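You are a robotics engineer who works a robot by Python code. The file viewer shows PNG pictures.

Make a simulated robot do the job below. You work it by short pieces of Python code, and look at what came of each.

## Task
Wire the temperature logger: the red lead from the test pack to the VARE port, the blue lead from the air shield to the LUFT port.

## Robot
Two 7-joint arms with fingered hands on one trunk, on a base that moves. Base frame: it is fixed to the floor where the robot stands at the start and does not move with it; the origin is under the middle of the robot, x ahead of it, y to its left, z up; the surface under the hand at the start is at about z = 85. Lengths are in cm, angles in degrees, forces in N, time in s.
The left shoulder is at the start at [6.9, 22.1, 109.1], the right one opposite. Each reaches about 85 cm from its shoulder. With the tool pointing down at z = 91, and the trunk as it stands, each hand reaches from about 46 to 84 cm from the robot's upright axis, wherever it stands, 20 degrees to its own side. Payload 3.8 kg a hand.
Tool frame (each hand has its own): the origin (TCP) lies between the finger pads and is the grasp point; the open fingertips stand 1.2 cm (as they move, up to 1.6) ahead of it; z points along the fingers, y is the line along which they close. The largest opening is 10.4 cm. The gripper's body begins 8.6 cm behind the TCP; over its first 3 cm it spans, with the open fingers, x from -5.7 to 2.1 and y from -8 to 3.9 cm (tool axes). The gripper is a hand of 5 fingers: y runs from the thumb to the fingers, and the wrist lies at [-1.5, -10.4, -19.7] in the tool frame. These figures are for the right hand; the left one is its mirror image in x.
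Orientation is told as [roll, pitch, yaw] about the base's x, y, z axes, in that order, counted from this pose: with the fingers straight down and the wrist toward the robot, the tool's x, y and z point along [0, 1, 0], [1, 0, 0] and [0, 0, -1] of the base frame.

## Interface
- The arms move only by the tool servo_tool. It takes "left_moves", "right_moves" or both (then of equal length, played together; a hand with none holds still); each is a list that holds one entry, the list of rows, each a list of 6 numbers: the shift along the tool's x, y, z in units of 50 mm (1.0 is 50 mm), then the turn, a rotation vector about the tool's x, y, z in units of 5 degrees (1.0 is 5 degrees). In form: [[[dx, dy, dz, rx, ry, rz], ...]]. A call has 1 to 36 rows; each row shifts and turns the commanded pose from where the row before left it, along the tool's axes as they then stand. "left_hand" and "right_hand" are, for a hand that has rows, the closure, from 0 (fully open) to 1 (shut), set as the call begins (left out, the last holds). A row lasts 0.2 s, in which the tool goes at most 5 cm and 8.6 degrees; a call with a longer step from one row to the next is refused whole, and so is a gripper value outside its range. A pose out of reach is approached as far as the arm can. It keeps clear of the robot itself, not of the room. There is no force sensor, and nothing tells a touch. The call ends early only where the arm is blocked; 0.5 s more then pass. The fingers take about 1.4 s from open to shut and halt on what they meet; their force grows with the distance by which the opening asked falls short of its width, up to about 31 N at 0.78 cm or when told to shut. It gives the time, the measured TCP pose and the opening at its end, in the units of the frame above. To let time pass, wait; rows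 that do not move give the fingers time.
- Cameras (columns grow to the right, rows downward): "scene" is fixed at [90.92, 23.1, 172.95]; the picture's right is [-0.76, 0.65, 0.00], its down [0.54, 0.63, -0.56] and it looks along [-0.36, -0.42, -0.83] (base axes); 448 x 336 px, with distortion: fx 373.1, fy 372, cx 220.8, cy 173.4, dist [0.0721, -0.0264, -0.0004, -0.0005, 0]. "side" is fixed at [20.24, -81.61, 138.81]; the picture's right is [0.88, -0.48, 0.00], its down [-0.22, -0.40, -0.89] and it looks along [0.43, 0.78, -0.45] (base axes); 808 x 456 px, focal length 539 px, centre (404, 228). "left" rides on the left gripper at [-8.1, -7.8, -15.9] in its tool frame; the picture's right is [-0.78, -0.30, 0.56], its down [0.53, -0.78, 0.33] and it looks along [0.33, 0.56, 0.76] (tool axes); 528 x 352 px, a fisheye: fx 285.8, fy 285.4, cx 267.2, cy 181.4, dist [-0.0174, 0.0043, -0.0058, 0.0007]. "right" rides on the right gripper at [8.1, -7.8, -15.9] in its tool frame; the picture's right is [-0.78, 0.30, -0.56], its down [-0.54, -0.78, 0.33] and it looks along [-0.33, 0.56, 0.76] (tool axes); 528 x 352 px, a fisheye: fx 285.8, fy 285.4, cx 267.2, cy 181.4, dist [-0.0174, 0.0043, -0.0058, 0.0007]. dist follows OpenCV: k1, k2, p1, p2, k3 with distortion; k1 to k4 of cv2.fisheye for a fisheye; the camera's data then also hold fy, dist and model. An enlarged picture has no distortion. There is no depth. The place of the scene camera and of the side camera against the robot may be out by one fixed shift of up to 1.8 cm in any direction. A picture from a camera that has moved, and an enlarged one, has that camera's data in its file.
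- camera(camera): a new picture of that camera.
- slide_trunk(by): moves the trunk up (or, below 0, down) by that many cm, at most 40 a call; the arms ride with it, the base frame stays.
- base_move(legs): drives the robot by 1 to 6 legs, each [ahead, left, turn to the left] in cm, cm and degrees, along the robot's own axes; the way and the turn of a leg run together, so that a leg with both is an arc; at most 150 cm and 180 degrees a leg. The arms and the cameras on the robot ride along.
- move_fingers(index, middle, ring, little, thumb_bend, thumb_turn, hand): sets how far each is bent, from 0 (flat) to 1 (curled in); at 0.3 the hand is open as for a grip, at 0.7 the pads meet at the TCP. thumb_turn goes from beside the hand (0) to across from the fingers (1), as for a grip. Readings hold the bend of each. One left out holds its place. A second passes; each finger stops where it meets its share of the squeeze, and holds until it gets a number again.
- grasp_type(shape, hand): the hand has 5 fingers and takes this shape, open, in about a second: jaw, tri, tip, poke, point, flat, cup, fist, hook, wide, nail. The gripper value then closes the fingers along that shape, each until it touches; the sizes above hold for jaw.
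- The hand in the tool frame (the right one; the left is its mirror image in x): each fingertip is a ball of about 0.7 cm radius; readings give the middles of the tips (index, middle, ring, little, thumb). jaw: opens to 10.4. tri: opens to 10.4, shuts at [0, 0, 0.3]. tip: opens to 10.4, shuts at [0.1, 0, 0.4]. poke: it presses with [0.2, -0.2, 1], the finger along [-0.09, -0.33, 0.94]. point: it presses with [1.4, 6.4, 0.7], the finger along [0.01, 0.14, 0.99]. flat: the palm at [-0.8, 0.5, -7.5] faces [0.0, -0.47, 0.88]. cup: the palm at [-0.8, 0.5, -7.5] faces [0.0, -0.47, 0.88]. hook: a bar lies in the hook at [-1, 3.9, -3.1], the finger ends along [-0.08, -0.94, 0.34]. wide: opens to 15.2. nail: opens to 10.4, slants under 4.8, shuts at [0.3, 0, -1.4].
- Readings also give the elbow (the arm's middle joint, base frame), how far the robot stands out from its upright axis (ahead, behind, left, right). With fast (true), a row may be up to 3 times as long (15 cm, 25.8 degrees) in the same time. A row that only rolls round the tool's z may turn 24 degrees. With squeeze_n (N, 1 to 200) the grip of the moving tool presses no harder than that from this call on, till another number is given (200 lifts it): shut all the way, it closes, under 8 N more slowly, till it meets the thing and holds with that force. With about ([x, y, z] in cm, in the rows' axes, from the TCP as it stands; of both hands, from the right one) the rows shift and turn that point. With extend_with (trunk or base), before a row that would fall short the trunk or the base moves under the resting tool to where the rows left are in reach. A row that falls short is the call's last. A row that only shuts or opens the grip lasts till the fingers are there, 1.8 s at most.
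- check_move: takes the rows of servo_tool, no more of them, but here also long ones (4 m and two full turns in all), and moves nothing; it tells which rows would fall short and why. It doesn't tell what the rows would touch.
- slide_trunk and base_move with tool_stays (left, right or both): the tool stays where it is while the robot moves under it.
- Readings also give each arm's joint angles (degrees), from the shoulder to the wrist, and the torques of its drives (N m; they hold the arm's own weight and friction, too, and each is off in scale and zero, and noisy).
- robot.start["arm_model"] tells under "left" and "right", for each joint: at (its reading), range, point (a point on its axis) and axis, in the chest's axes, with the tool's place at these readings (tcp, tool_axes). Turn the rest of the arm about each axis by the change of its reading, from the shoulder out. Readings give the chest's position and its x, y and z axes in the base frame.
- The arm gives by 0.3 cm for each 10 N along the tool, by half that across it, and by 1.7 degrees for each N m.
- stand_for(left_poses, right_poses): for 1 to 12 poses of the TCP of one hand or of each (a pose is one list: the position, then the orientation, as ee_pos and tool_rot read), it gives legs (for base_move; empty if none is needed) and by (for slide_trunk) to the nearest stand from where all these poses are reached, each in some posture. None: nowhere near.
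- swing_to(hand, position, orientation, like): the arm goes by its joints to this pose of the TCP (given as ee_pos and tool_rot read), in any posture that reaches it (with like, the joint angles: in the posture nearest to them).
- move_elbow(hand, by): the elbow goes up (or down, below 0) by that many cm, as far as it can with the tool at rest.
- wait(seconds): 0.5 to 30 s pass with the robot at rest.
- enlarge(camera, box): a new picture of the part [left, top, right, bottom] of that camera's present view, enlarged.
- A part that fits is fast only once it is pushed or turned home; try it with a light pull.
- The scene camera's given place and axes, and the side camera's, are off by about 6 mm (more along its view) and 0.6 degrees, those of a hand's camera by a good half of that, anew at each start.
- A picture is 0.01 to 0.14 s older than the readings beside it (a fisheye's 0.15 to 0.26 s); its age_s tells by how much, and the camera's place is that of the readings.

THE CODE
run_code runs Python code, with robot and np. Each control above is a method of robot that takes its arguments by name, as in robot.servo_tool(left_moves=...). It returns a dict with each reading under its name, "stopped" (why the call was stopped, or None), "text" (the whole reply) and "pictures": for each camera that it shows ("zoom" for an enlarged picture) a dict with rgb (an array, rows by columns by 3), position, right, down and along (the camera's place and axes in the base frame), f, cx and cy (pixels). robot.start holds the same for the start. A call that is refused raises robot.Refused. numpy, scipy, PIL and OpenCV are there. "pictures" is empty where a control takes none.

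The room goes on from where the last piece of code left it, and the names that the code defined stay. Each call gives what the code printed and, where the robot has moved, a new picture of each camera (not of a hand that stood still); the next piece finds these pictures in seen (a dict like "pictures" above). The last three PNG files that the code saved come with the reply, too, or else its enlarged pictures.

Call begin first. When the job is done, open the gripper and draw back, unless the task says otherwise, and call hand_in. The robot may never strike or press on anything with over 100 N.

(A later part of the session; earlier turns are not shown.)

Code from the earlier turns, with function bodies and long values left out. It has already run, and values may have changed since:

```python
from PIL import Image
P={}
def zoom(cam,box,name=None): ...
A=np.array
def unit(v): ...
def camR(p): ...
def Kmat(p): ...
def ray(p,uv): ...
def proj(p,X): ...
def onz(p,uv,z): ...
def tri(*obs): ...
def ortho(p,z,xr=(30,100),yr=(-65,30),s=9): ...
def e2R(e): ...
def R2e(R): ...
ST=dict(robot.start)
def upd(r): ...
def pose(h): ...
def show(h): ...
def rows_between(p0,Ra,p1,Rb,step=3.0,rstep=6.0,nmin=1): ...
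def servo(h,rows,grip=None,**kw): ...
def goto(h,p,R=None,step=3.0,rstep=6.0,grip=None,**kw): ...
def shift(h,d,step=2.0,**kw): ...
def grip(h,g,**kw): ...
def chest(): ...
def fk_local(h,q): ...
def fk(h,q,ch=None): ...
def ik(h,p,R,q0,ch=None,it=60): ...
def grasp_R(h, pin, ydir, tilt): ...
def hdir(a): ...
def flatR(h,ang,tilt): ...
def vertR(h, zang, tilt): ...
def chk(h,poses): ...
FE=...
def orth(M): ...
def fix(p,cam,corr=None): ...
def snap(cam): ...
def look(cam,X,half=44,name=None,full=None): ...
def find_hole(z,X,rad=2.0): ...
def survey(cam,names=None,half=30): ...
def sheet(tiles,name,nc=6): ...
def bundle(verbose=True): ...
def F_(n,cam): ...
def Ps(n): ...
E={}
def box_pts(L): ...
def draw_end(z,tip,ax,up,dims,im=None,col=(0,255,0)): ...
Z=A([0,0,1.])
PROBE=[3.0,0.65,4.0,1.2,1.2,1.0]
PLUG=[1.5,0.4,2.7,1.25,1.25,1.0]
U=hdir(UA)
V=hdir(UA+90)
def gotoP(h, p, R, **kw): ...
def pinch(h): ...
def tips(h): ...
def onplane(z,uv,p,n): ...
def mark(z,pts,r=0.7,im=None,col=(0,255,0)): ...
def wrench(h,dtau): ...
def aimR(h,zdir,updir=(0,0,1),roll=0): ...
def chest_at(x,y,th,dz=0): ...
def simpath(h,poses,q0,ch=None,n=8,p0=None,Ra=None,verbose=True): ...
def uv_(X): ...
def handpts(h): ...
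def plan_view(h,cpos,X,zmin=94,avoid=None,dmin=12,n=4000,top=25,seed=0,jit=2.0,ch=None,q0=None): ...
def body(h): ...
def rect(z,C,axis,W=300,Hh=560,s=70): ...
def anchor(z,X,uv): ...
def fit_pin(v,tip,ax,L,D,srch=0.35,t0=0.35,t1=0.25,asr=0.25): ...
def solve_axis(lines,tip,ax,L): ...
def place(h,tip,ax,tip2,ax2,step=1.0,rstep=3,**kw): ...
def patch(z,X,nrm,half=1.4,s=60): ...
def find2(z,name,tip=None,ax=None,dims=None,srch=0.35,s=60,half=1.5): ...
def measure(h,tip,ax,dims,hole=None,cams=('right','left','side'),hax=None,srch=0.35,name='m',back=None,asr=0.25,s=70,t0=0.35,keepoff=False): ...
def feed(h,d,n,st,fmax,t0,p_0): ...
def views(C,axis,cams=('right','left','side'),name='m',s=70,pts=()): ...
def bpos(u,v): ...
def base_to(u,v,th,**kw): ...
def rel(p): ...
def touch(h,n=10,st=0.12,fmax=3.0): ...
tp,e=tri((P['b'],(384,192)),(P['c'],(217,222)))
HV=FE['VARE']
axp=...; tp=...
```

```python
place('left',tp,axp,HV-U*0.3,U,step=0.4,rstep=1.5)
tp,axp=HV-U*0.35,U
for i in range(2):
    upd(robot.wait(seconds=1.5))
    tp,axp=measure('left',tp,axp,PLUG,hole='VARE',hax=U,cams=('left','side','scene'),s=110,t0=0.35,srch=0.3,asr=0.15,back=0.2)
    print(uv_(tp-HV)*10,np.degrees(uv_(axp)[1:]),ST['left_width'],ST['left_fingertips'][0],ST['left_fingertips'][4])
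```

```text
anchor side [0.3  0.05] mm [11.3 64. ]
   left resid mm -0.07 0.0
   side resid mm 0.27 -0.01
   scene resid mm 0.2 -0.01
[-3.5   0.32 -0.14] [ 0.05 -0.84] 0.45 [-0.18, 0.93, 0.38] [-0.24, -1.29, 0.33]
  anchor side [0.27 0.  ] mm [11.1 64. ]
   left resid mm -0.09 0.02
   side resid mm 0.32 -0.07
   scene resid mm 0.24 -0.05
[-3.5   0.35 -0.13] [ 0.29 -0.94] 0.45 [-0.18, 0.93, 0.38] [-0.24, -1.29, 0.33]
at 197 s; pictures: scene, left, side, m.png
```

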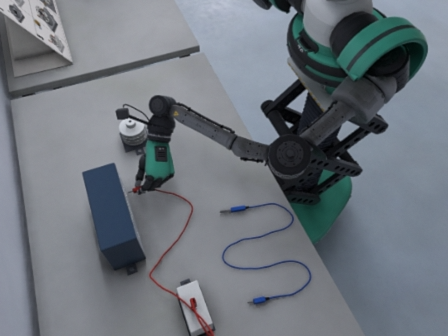

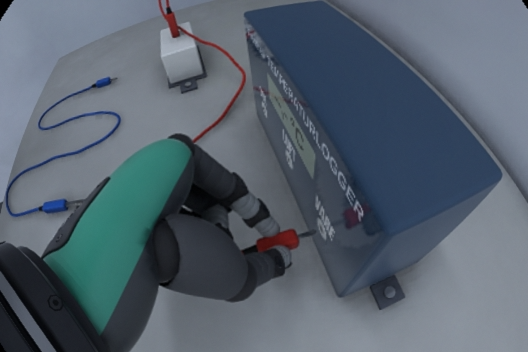

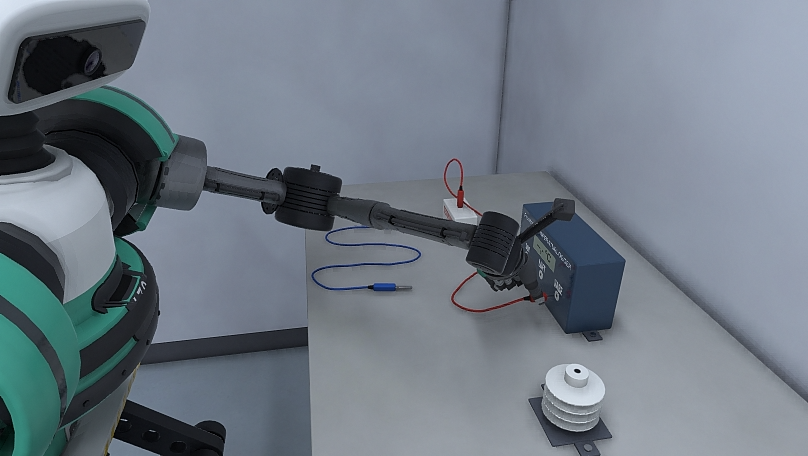

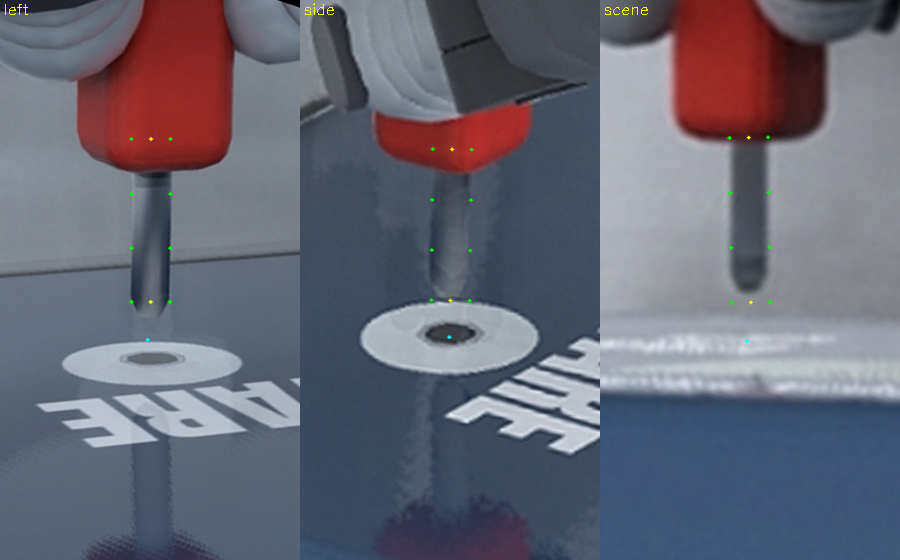

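```python
shift('left',U*0.1); shift('left',U*0.1)
t0=A(ST['left_joint torques']); p_0=pose('left')[0]
feed('left',U,6,0.15,8,t0,p_0)
views(HV-U*1.2,U,cams=('left','side','scene'),s=90);
```

```text
0 adv 0.27 [ 0.23 -0.16 -0.07] F [ 0.53  0.27 -1.23] along -0.4 w 0.45
1 adv 0.42 [ 0.36 -0.23 -0.07] F [-0.67  0.36 -0.73] along 0.7 w 0.45
2 adv 0.58 [ 0.55 -0.17  0.09] F [-0.04  0.12 -0.78] along 0.1 w 0.45
3 adv 0.72 [ 0.64 -0.34 -0.04] F [-0.8   1.35 -0.3 ] along 1.2 w 0.45
4 adv 0.75 [ 0.72 -0.22  0.05] F [-2.65  3.72  0.09] along 3.7 w 0.45
5 adv 0.86 [ 0.85 -0.18  0.07] F [-2.35  1.02  0.16] along 2.6 w 0.72
at 201 s; pictures: scene, left, side, m.png
```

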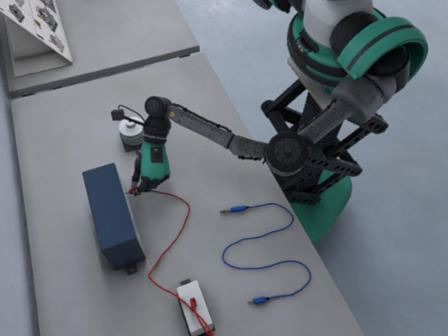

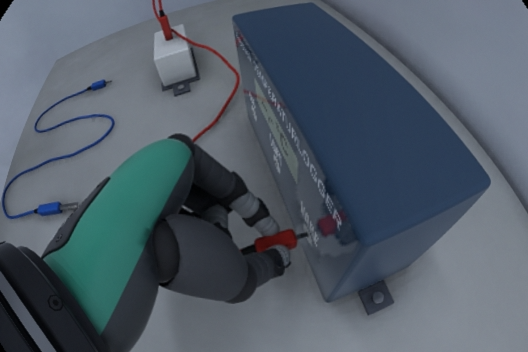

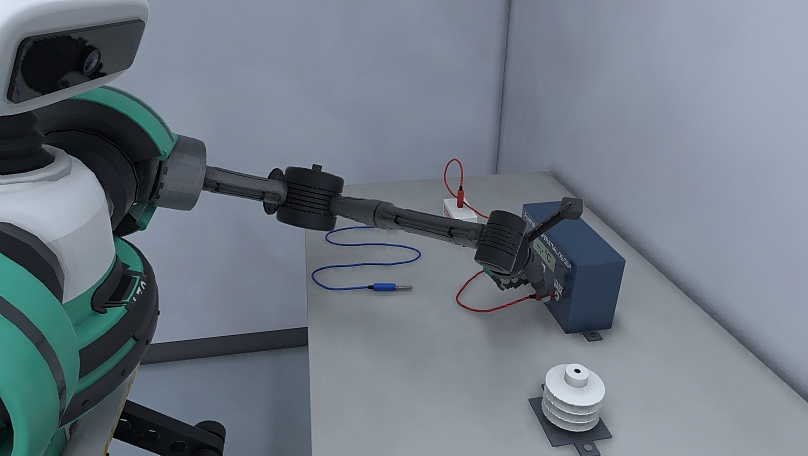

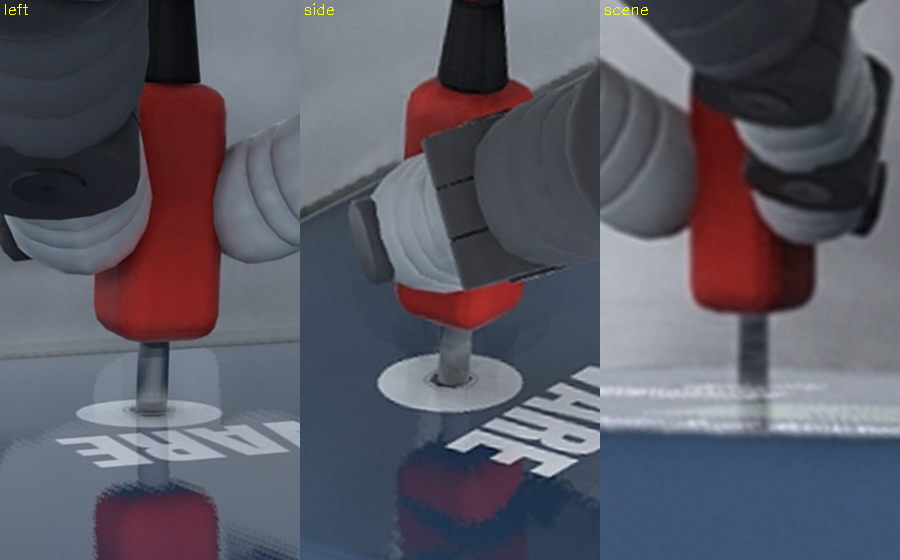

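```python
shift('left',-V*0.07-Z*0.04)
feed('left',U,9,0.15,14,t0,p_0)
views(HV-U*1.2,U,cams=('left','side','scene'),s=90); print(ST['left_fingertips'])
```

```text
0 adv 0.99 [ 0.94 -0.32  0.1 ] F [-1.4   0.22 -0.35] along 1.4 w 0.58
1 adv 1.21 [ 1.14 -0.41 -0.05] F [-2.71  1.08 -0.34] along 2.9 w 0.53
2 adv 1.38 [ 1.28 -0.51  0.06] F [-4.82  2.7   0.46] along 5.4 w 0.5
3 adv 1.20 [ 1.12 -0.43  0.09] F [-5.93  3.11  0.91] along 6.6 w 0.5
4 adv 1.35 [ 1.26 -0.5   0.01] F [-9.21  4.48  0.94] along 10.2 w 0.5
5 adv 1.53 [ 1.42 -0.56  0.11] F [-9.72  4.87  0.95] along 10.8 w 0.49
6 adv 1.73 [ 1.59 -0.68  0.04] F [-9.54  4.58  0.57] along 10.5 w 0.5
7 adv 1.88 [ 1.74 -0.73 -0.03] F [-8.42  4.02  1.39] along 9.3 w 0.49
8 adv 1.95 [ 1.82 -0.7   0.  ] F [-10.91   5.56   0.48] along 12.1 w 0.49
[[-0.07, 1.01, 0.41], [0.8, -0.18, -5.9], [2.48, -0.43, -6.59], [3.76, -0.57, -7.02], [-0.12, -1.04, 0.31]]
at 207 s; pictures: scene, left, side, m.png
```

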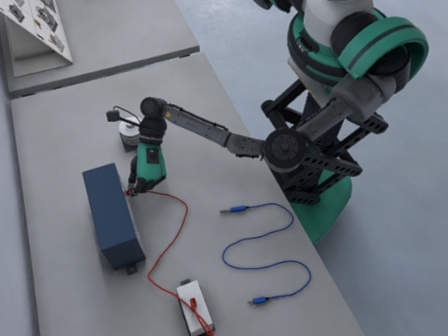

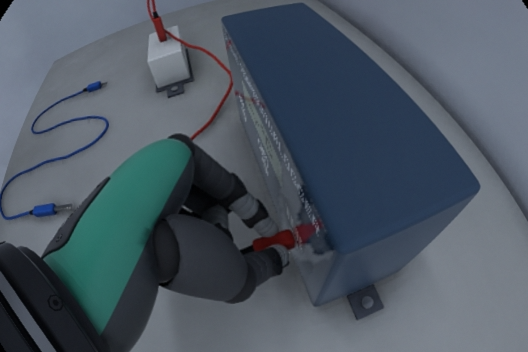

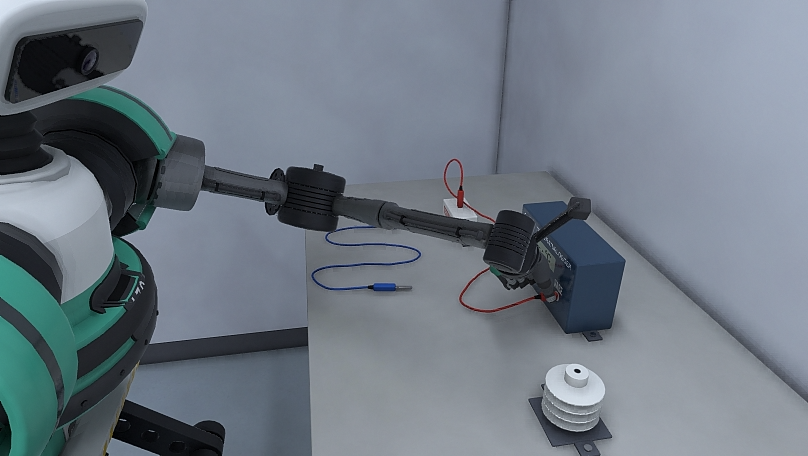

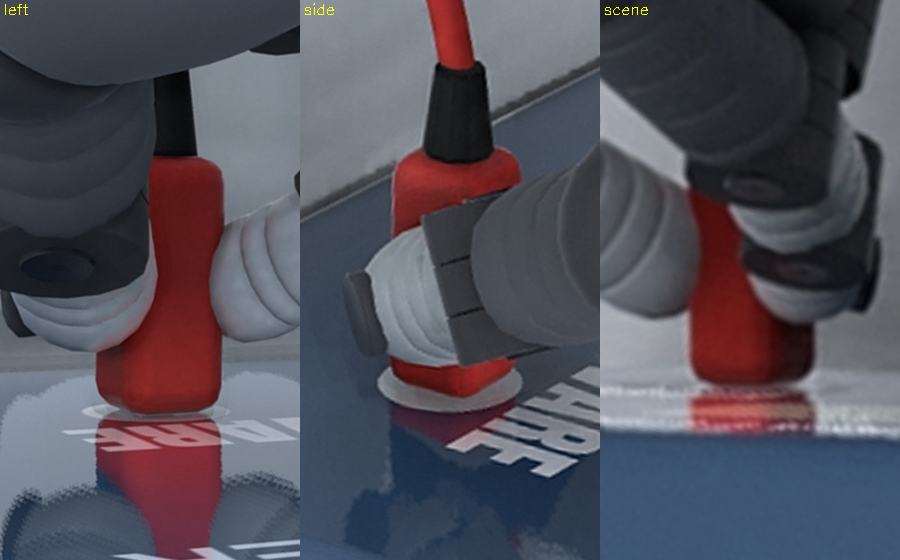

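```python
feed('left',U,3,0.12,16.5,t0,p_0)
views(HV-U*1.2,U,cams=('left','side','scene'),s=90,name='m1')
def ease(h,d,t0,p_0,fstop=-3,n=12,st=0.14):
    for i in range(n):
        shift(h,-d*st); F=wrench(h,A(ST[h+'_joint torques'])-t0)
        print('back',i,'adv %.2f'%np.dot(pose(h)[0]-p_0,d),'along %.1f'%(-F@d))
        if -F@d<fstop: break
    return i+1
nb=ease('left',U,t0,p_0,-3.5)
views(HV-U*1.2,U,cams=('left','side','scene'),s=90,name='m2');
```

```text
0 adv 1.99 [ 1.86 -0.71  0.  ] F [-12.95   6.54   0.77] along 14.4 w 0.49
1 adv 2.02 [ 1.9  -0.68 -0.04] F [-15.2    5.94   0.6 ] along 16.3 w 0.53
2 adv 2.02 [ 1.9  -0.68 -0.05] F [-17.36   6.44   1.28] along 18.5 w 0.47
back 0 adv 2.06 along 15.1
back 1 adv 2.05 along 11.8
back 2 adv 2.01 along 9.2
back 3 adv 1.87 along 6.8
back 4 adv 1.83 along 3.8
back 5 adv 1.87 along 0.9
back 6 adv 1.77 along -2.2
back 7 adv 1.53 along -2.7
back 8 adv 1.60 along -6.7
at 214 s; pictures: scene, side, m1.png, m2.png
```

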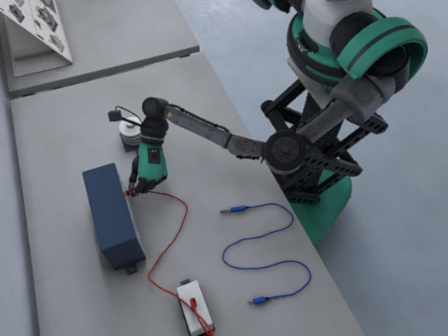

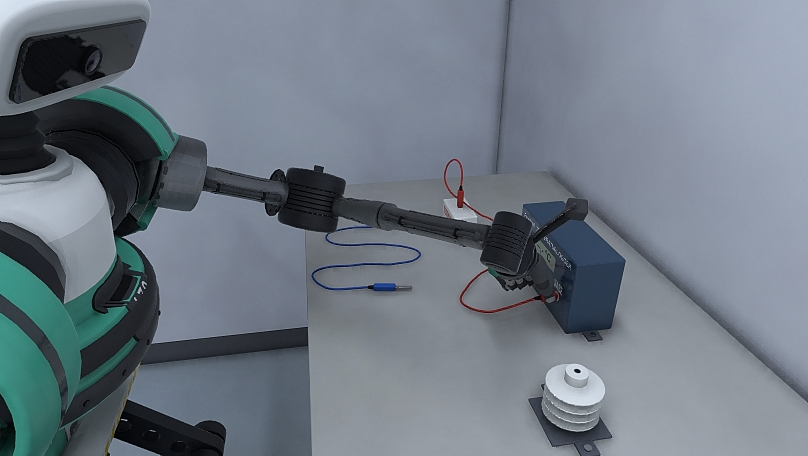

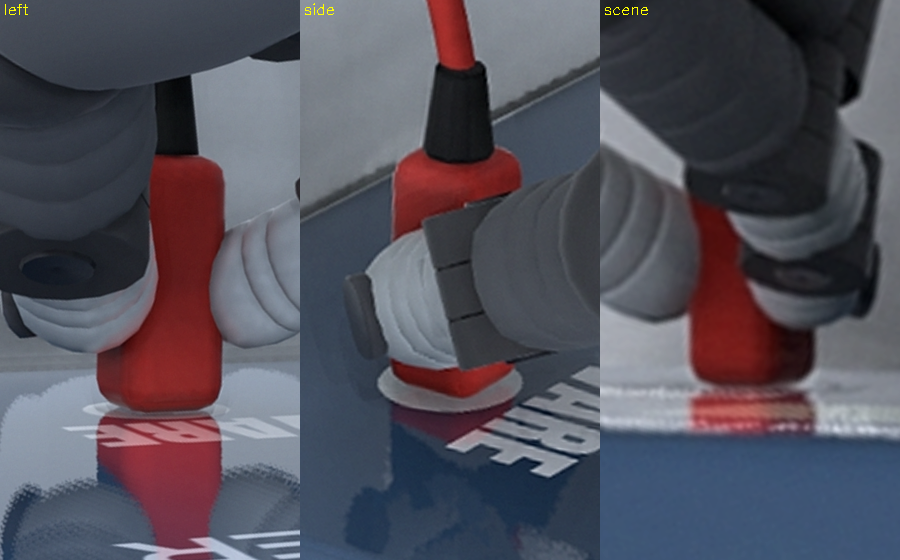

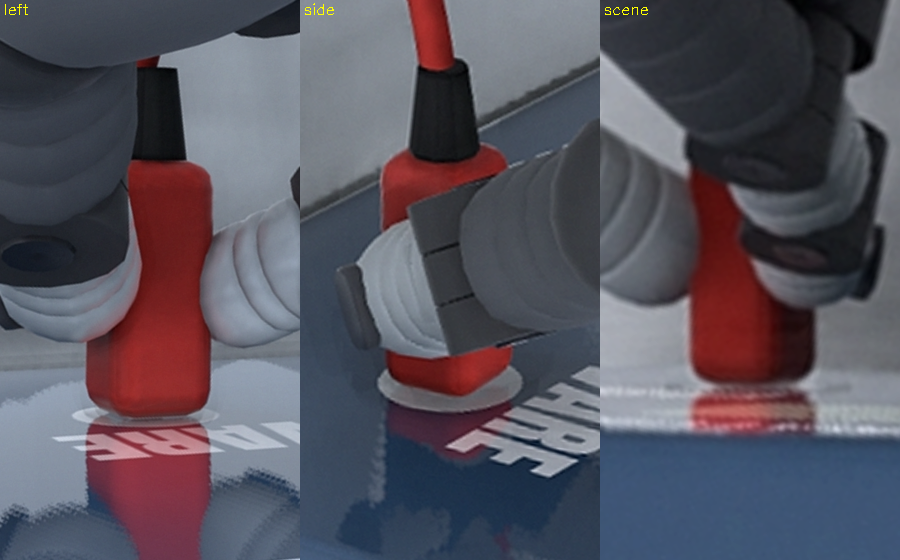

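```python
shift('left',U*1.05,step=0.2); print(-wrench('left',A(ST['left_joint torques'])-t0)@U)
shift('left',-U*0.55,step=0.2); print(-wrench('left',A(ST['left_joint torques'])-t0)@U)
grip('left',0.72); upd(robot.wait(seconds=0.5)); print(ST['left_width'])
Rl=pose('left')[1]
shift('left',-Rl[:,2]*5,step=0.8); show('left')
views(HV-U*1.2,U,cams=('left','side','scene'),s=90,name='m2');
```

```text
8.931648276693899
1.4198019285501133
3.17
left pos [ 73.99 -29.38  94.31] rot [-31.5   0.3  70.2] w 3.17 q [  74.7   20.2  -65.1   80.6   17.3 -110.5  138.9] elbow [ 46.73  -5.09 105.06]
at 220 s; pictures: scene, left, side, m2.png
```

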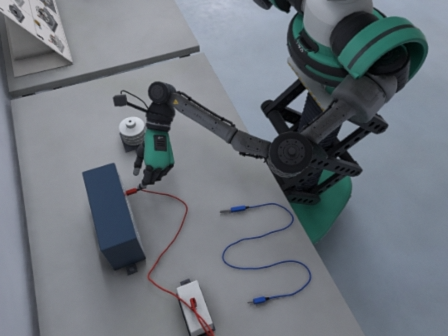

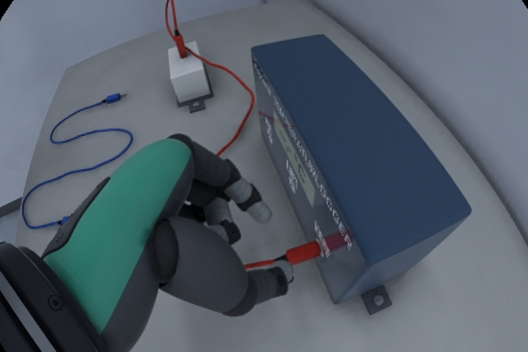

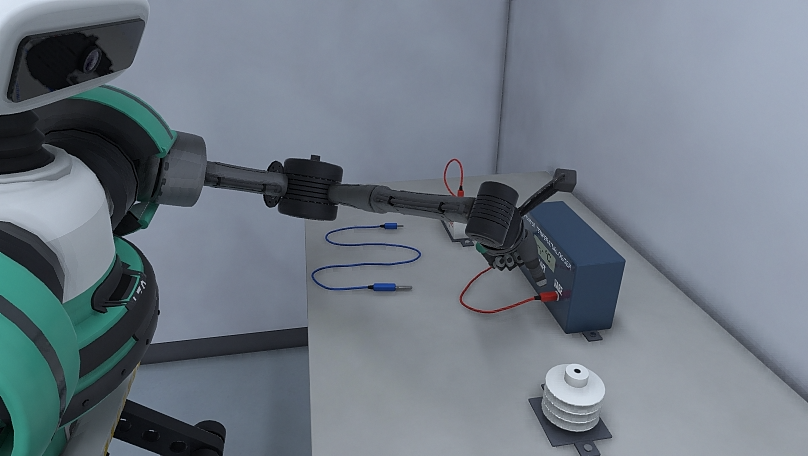

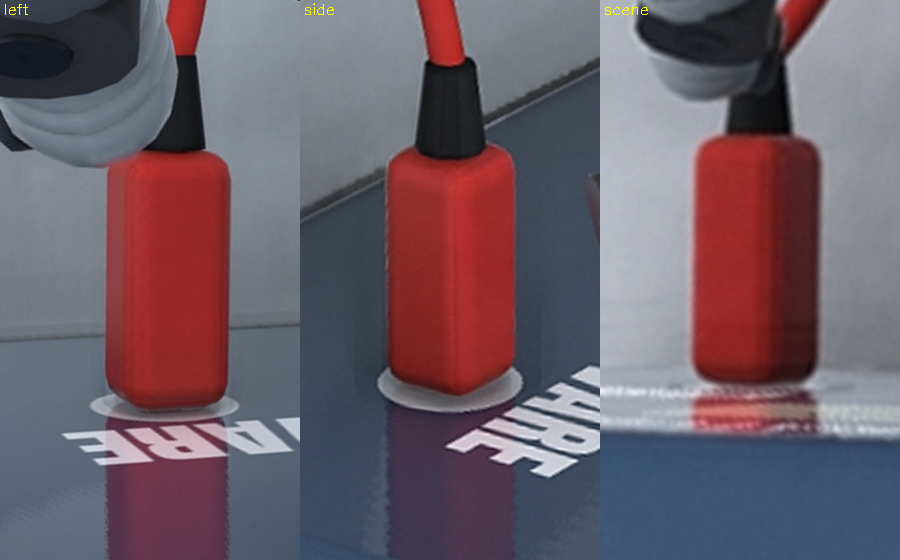

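```python
shift('left',Rl[:,2]*5,step=0.8); upd(robot.wait(seconds=0.5)); print(pose('left')[0]-p_0)
grip('left',1.0,squeeze_n=6); grip('left',1.0,squeeze_n=20); upd(robot.wait(seconds=0.7)); print(ST['left_width'])
feed('left',U,9,0.14,15,t0,p_0)
views(HV-U*1.2,U,cams=('left','side','scene'),s=90,name='m1')
nb=ease('left',U,t0,p_0,4.0)
grip('left',0.72); upd(robot.wait(seconds=0.5)); print(ST['left_width'])
shift('left',-Rl[:,2]*5,step=0.8); show('left')
views(HV-U*1.2,U,cams=('left','side','scene'),s=90,name='m2');
```

```text
[ 1.86 -0.78 -0.02]
0.85
0 adv 2.02 [ 1.86 -0.79  0.05] F [-2.38 -0.1  -1.16] along 2.2 w 0.85
1 adv 2.07 [ 1.91 -0.8  -0.11] F [-4.3   1.32 -0.69] along 4.5 w 0.85
2 adv 2.09 [ 1.93 -0.81 -0.11] F [-5.91  2.21  0.64] along 6.3 w 0.85
3 adv 2.24 [ 2.1  -0.79  0.02] F [-8.51  3.56  0.38] along 9.2 w 0.84
4 adv 2.26 [ 2.11 -0.8   0.01] F [-11.6    4.41   0.89] along 12.4 w 0.86
5 adv 2.21 [ 2.02 -0.92  0.02] F [-15.27   5.54   0.45] along 16.2 w 0.86
back 0 adv 2.18 along 13.5
back 1 adv 2.16 along 9.7
back 2 adv 2.12 along 7.3
back 3 adv 2.16 along 6.8
back 4 adv 2.12 along 3.1
3.09
left pos [ 74.05 -29.45  94.31] rot [-31.4   0.   70.4] w 3.09 q [  74.9   19.9  -65.    80.1   17.3 -110.4  138.7] elbow [ 46.68  -5.42 105.12]
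at 235 s; pictures: scene, side, m1.png, m2.png
```

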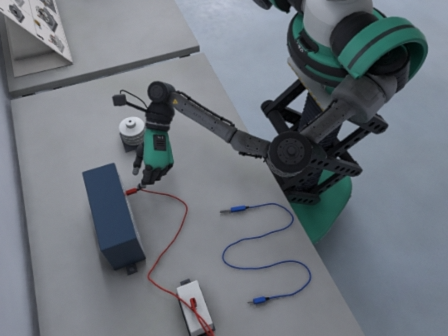

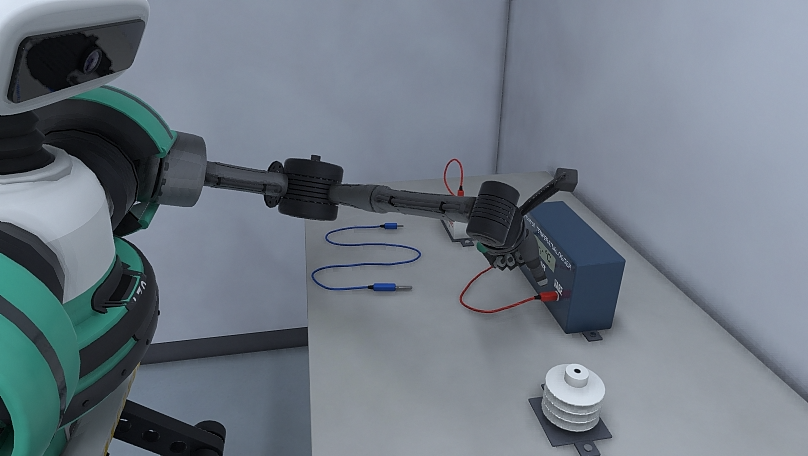

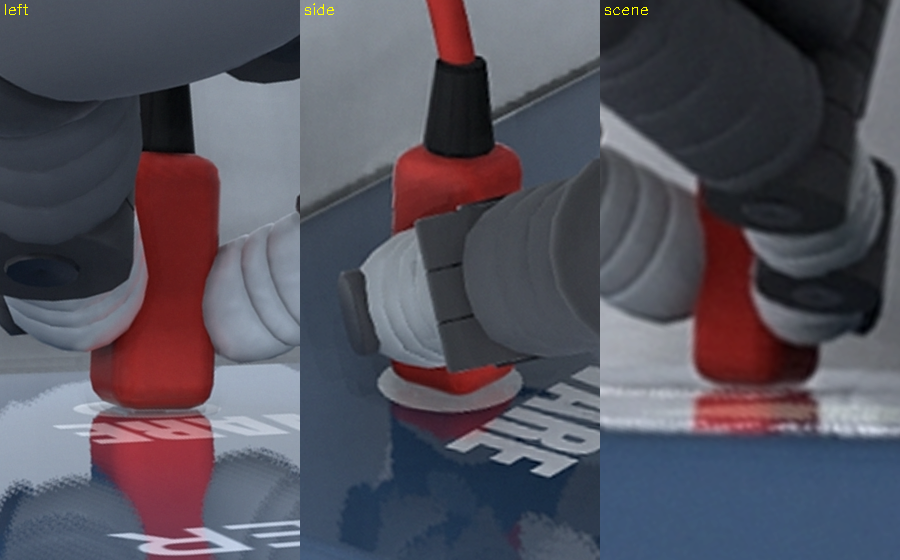

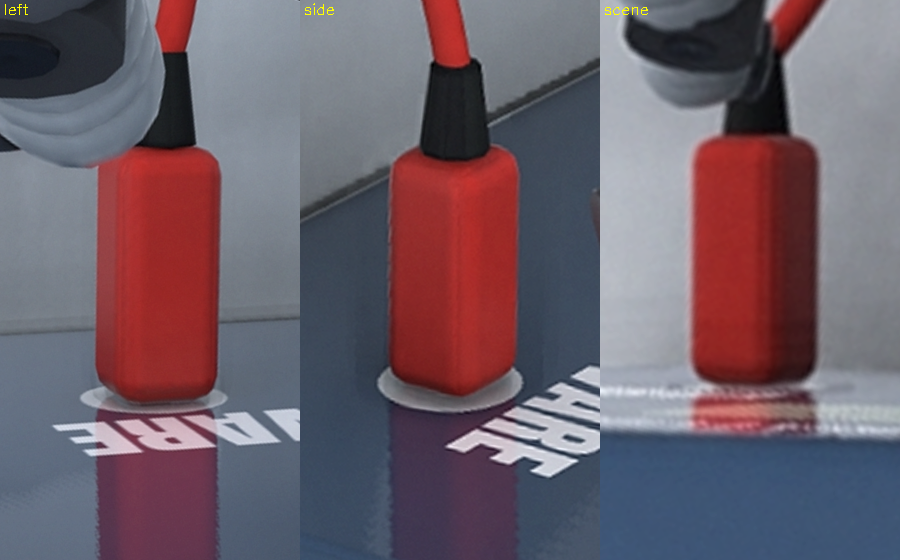

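```python
shift('left',Z*8-U*1); show('left')
HS=FE['shield']; TILT=30
tb,bb=E['bprobe_tip'],E['bprobe_boot']; ax=unit((tb-bb)*[1,1,0]); ang=np.degrees(np.arctan2(ax[1],ax[0])); G=tb-ax*5.3
Rg=flatR('left',ang,TILT)
def mk(za): return [(G+[0,0,12],Rg),(G+[0,0,1],Rg),(G+[0,0,10],Rg),(A([58,-18,102.]),flatR('left',ang-65,TILT)),(A([60,-30,104.]),vertR('left',za,TILT)),(HS+[0,0,10],vertR('left',za,TILT)),(HS+[0,0,2],vertR('left',za,TILT))]
for u,v,th in [(2,-30,-19),(4,-36,-19),(0,-24,-25)]:
    print('---',u,v,th); ch=chest_at(*bpos(u,v),th,5.5)
    simpath('left',mk(0),ST['left_joint angles'],ch)
```

```text
left pos [ 73.06 -28.99 102.32] rot [-31.5   0.1  70.2] w 3.09 q [  88.4   23.2  -71.5   83.7   30.9 -115.4  140.7] elbow [ 48.37  -4.57 111.41]
--- 2 -30 -19
[ 83.  78. -72. 119.  41. -88. 130.] err 0.00 elbow [ 23.  13. 113.] wrist [ 42. -13. 114.]
[ 59.  74. -63. 115.  27. -80. 137.] err 0.00 elbow [ 23.  13. 108.] wrist [ 42. -13. 103.]
[ 57.  75. -46. 119.  35. -90. 127.] err 0.00 elbow [ 23.  13. 109.] wrist [ 42. -13. 112.]
[ 63.  76. -40. 103.  81. -58.  48.] err 0.00 elbow [ 23.  13. 111.] wrist [ 49.  -6. 118.]
[ 74.  63. -57. 113.  48. -43. -35.] err 0.00 elbow [ 28.   8. 109.] wrist [ 44. -20. 115.]
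[ 81.  26. -62.  83.  34. -47. -34.] err 0.00 elbow [ 34.  -9. 106.] wrist [ 48. -37. 114.]
[ 72.  25. -62.  81.  25. -40. -31.] err 0.00 elbow [ 32.  -9. 102.] wrist [ 48. -37. 106.]
--- 4 -36 -19
[ 81.  89. -70. 119.  43. -79. 125.] err 0.00 elbow [ 19.  10. 114.] wrist [ 42. -13. 114.]
[ 61.  84. -68. 114.  30. -70. 136.] err 0.00 elbow [ 20.   9. 112.] wrist [ 42. -13. 103.]
[ 62.  88. -54. 119.  41. -78. 126.] err 0.00 elbow [ 19.  10. 114.] wrist [ 42. -13. 112.]
[ 66.  85. -47. 100.  94. -52.  37.] err 0.00 elbow [ 20.   9. 114.] wrist [ 49.  -6. 118.]
[ 69.  74. -53. 116.  59. -36. -43.] err 0.00 elbow [ 24.   6. 111.] wrist [ 44. -20. 115.]
[ 77.  37. -57.  92.  38. -47. -37.] err 0.00 elbow [ 33. -10. 106.] wrist [ 48. -37. 114.]
[ 68.  36. -58.  90.  30. -40. -35.] err 0.00 elbow [ 31. -10. 102.] wrist [ 48. -37. 106.]
--- 0 -24 -25
[ 85.  78. -74. 122.  41. -95. 136.] err 0.00 elbow [ 27.  16. 113.] wrist [ 42. -13. 114.]
[ 58.  74. -62. 117.  27. -87. 142.] err 0.00 elbow [ 27.  16. 108.] wrist [ 42. -13. 103.]
[ 56.  74. -45. 122.  34. -97. 132.] err 0.00 elbow [ 27.  16. 109.] wrist [ 42. -13. 112.]
[ 61.  79. -39. 109.  75. -57.  59.] err 0.00 elbow [ 26.  17. 111.] wrist [ 49.  -6. 118.]
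[ 75.  62. -58. 115.  40. -48. -26.] err 0.00 elbow [ 32.  10. 109.] wrist [ 44. -20. 115.]
[ 83.  25. -63.  79.  29. -49. -29.] err 0.00 elbow [ 36.  -8. 107.] wrist [ 48. -37. 114.]
[ 74.  24. -63.  77.  20. -42. -25.] err 0.00 elbow [ 34.  -8. 103.] wrist [ 48. -37. 106.]
at 236 s; pictures: scene, left, side
```

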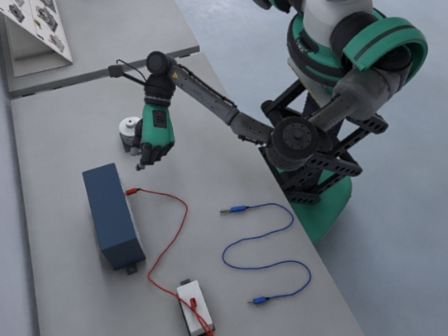

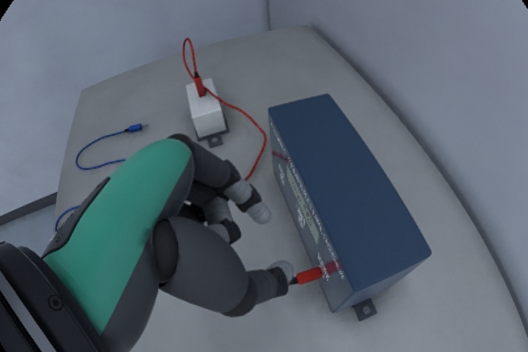

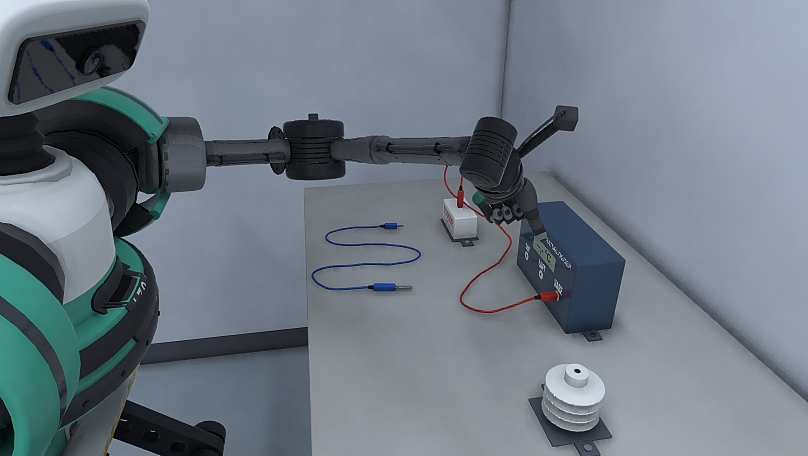

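```python
base_to(3,-31,-19); show('left')
print(chk('left',mk(0)))
look('side',G+ax*1,32,'d'); Image.fromarray(draw_end(P['d'],tb,ax,Z,PROBE)).save('d.png')
gotoP('left',G+[0,0,14],Rg,step=2.5,rstep=5,grip=0.72)
gotoP('left',G+[0,0,4.5],Rg,step=1.5); upd(robot.wait(seconds=0.5)); show('left'); print(tips('left'),G)
look('left',G+[0,0,1],60,'b'); look('side',G+[0,0,2],40,'a');
```

```text
base u,v,h [  3.01 -30.63] -18.9
left pos [ 58.24 -35.96 102.52] rot [-31.5   0.1  70.2] w 3.09 q [  88.4   23.2  -71.4   83.6   30.9 -115.3  140.6] elbow [ 33.6  -11.27 111.33]
every row is in reach
left fingertips at the last pose, as now bent (base frame): [[64.8, -50.0, 94.4], [60.9, -47.4, 97.7], [60.9, -47.1, 99.5], [61.0, -47.0, 100.9], [64.7, -45.5, 94.4]]
left pos [57.16 -9.74 90.  ] rot [-29.9  -0.1  60.3] w 3.09 q [ 67.6  75.8 -71.2 114.4  32.3 -80.7 134.3] elbow [ 22.06  12.34 110.6 ]
[[ 58.38  -7.91  89.66]
 [ 54.24  -8.51  93.66]
 [ 52.59  -7.86  93.61]
 [ 51.37  -7.34  93.54]
 [ 56.16 -11.86  89.73]] [57.13 -9.64 85.36]
at 243 s; pictures: scene, right, left, side, d.png, b.png, a.png
```

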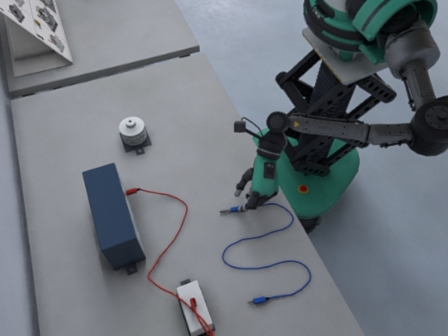

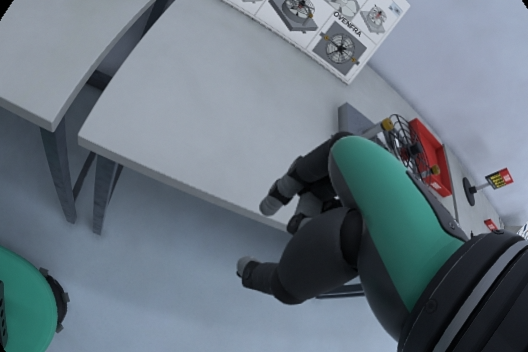

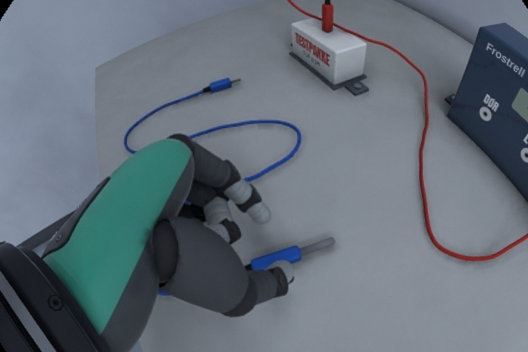

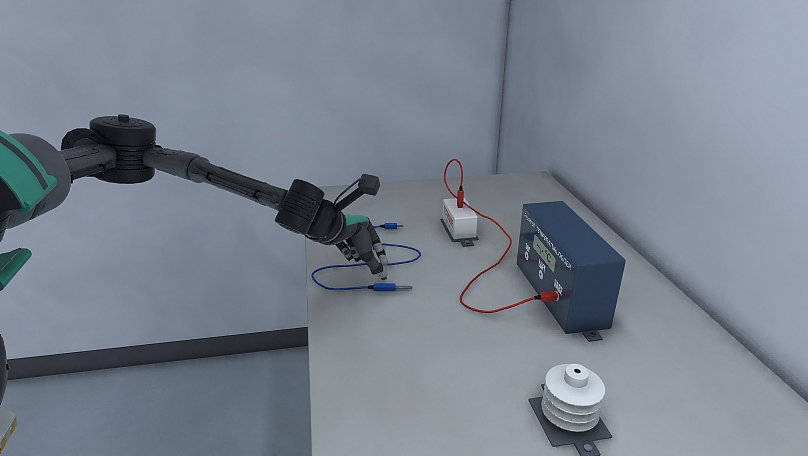

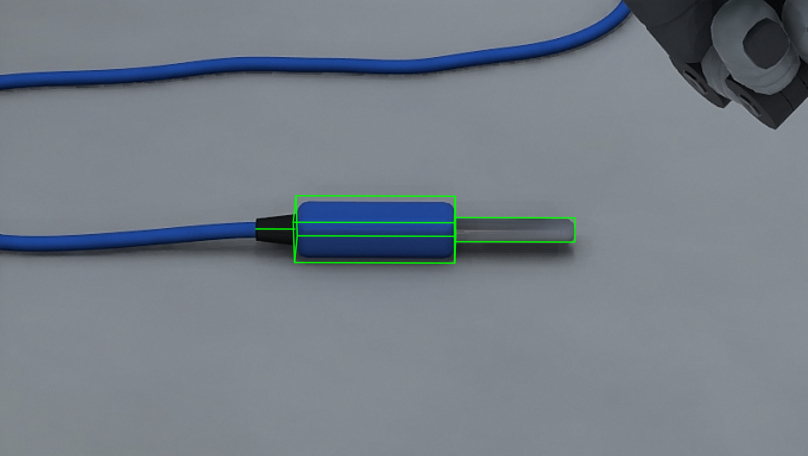

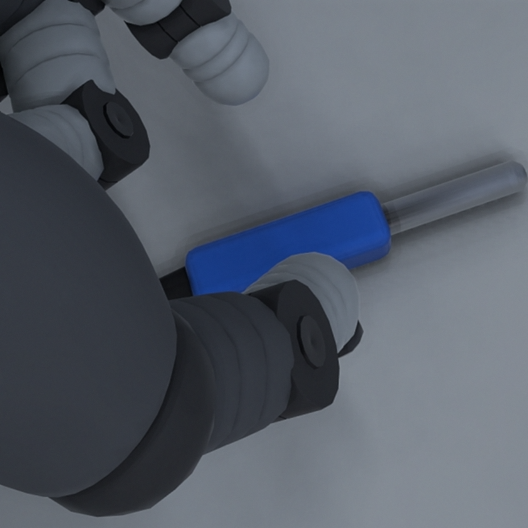

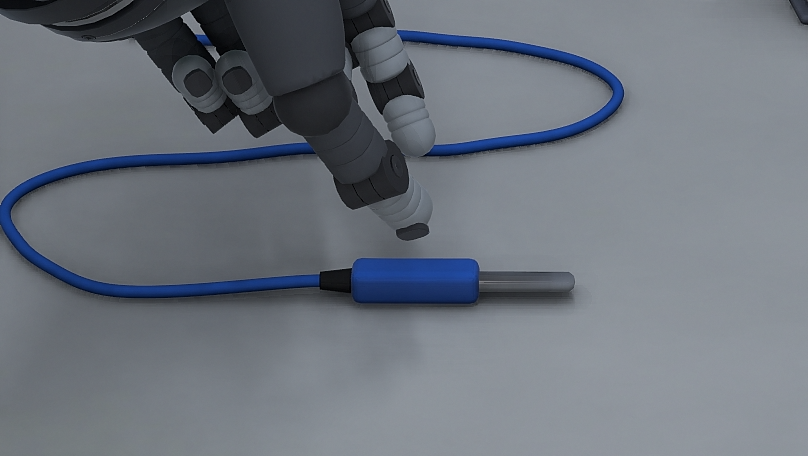

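```python
ib=tri((P['b'],(232,68)),(P['a'],(412,132))); tb_=tri((P['b'],(316,297)),(P['a'],(406,208))); print(ib,tb_)
mid=(ib[0]+tb_[0])/2; lat=np.cross(Z,ax); print('along from tip',(tb-mid)@ax,'lateral',(mid-tb)@lat,'z',mid[2],pinch('left'))
d=(G-mid)*[1,1,0]; print(d)
shift('left',d+[0,0,-3.2],step=1.0); print(pinch('left'))
t0=touch('left')
look('left',G,55,'b'); look('side',G,30,'a');
```

```text
(array([58.4 , -8.02, 89.55]), array([0.1, 0.1])) (array([ 56.33, -11.72,  89.43]), array([0.15, 0.15]))
along from tip 4.974898655075276 lateral -0.08780501438739603 z 89.48753789702899 [57.27 -9.89 89.7 ]
[-0.24  0.24 -0.  ]
[56.98 -9.55 86.46]
0 [56.87 -9.42 86.22] [ 3.43 -1.29 -1.82]
1 [56.94 -9.48 86.18] [ 0.53 -0.34  0.04]
2 [56.96 -9.48 86.04] [-0.23 -0.42  0.19]
3 [56.98 -9.49 86.03] [ 2.02 -0.91 -1.64]
4 [56.98 -9.49 86.01] [ 2.34 -0.97  0.27]
5 [56.83 -9.57 85.95] [ 1.94 -0.32 -0.03]
6 [57.   -9.43 85.9 ] [1.94 0.35 3.89]
at 248 s; pictures: scene, left, side, b.png, a.png
```

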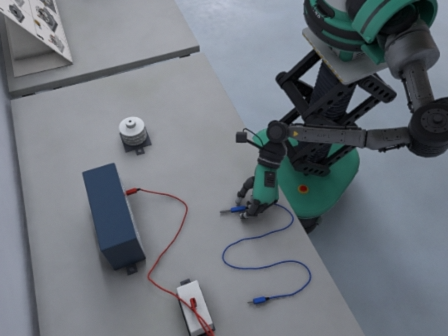

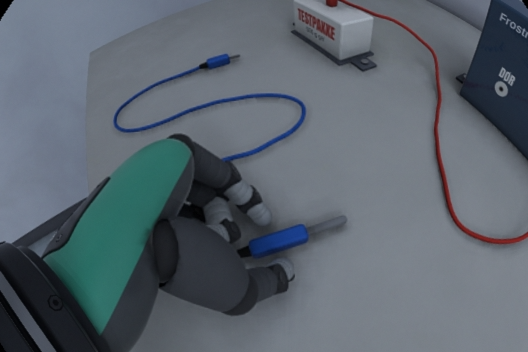

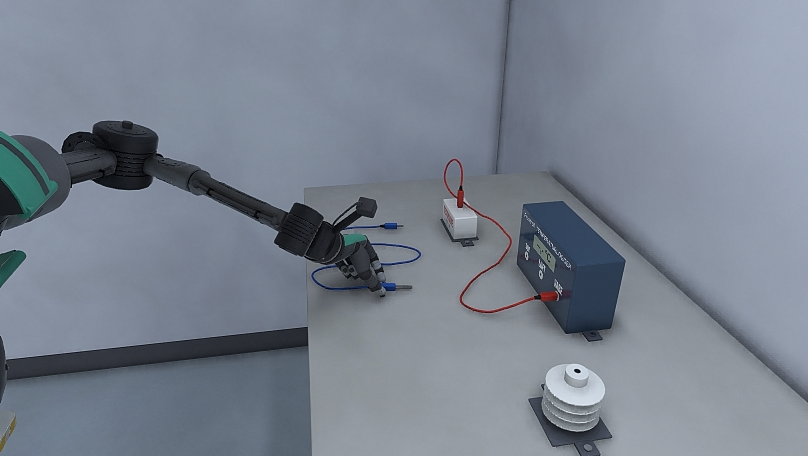

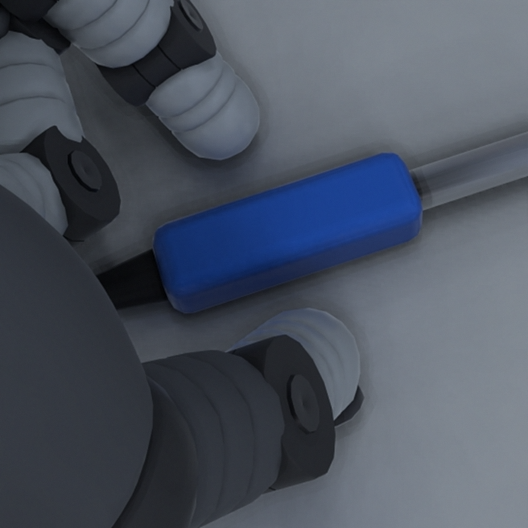

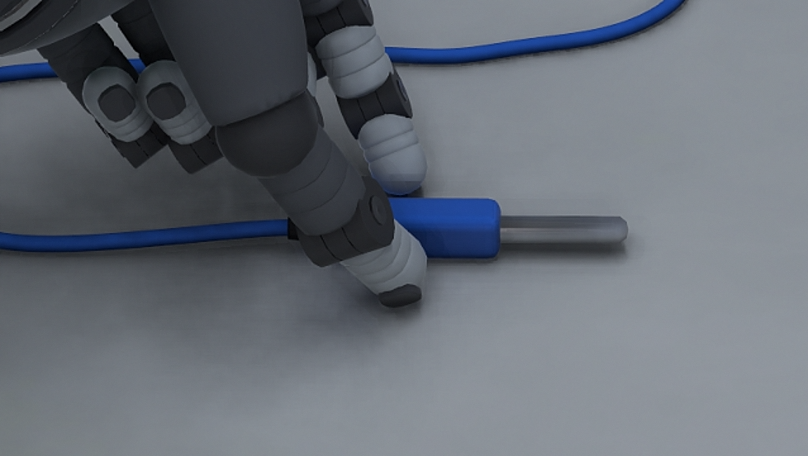

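```python
shift('left',A([0,0,0.25])); print(pinch('left'),wrench('left',A(ST['left_joint torques'])-t0))
grip('left',1.0,squeeze_n=6); upd(robot.wait(seconds=0.7)); print(ST['left_width'],ST['left_fingertips'])
grip('left',1.0,squeeze_n=16); upd(robot.wait(seconds=0.5)); print(ST['left_width'],ST['left_fingertips'])
shift('left',[0,0,3],step=0.6); upd(robot.wait(seconds=0.5))
look('left',G+[0,0,3]+ax*1.2,62,'b'); look('side',G+[0,0,3],30,'a');
```

```text
[56.98 -9.52 85.94] [1.89 0.11 1.49]
2.86 [[-0.05, 2.19, 0.41], [0.89, -0.37, -4.66], [2.55, -0.67, -5.56], [3.64, -0.82, -6.18], [-0.04, -2.34, 0.26]]
2.86 [[-0.05, 2.19, 0.41], [0.89, -0.37, -4.66], [2.55, -0.67, -5.56], [3.64, -0.82, -6.18], [-0.04, -2.34, 0.26]]
at 259 s; pictures: scene, left, side, b.png, a.png
```

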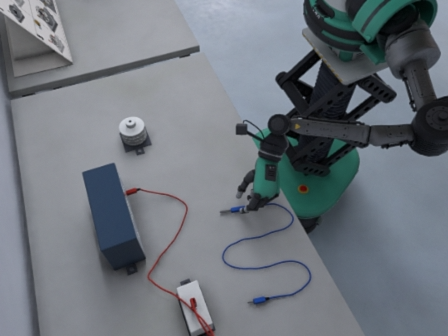

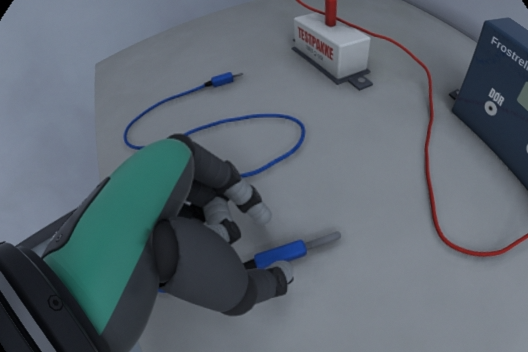

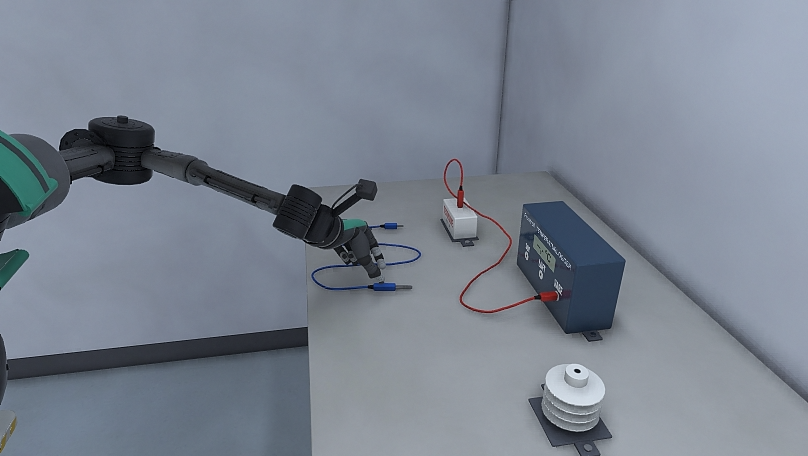

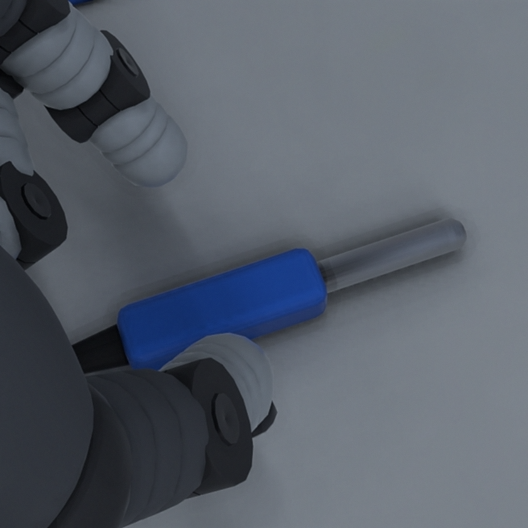

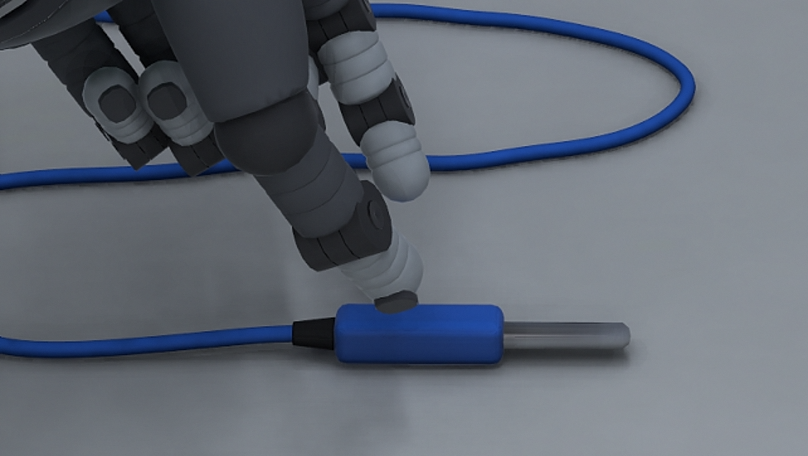

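```python
grip('left',0.68); grip('left',0.75); print(ST['left_width'])
shift('left',[0,0,-2.83],step=0.8); upd(robot.wait(seconds=0.5)); print(pinch('left'),wrench('left',A(ST['left_joint torques'])-t0))
grip('left',1.0,squeeze_n=6); upd(robot.wait(seconds=0.7)); print(ST['left_width'],ST['left_fingertips'])
look('left',G+ax*1.2,62,'b'); look('side',G,30,'a');
```

```text
2.41
[56.88 -9.4  86.08] [ 4.03 -1.62 -2.58]
0.82 [[-0.26, 1.02, 0.39], [0.94, -0.33, -5.76], [2.51, -0.53, -6.43], [3.63, -0.6, -6.97], [-0.02, -1.18, 0.31]]
at 266 s; pictures: scene, left, side, b.png, a.png
```

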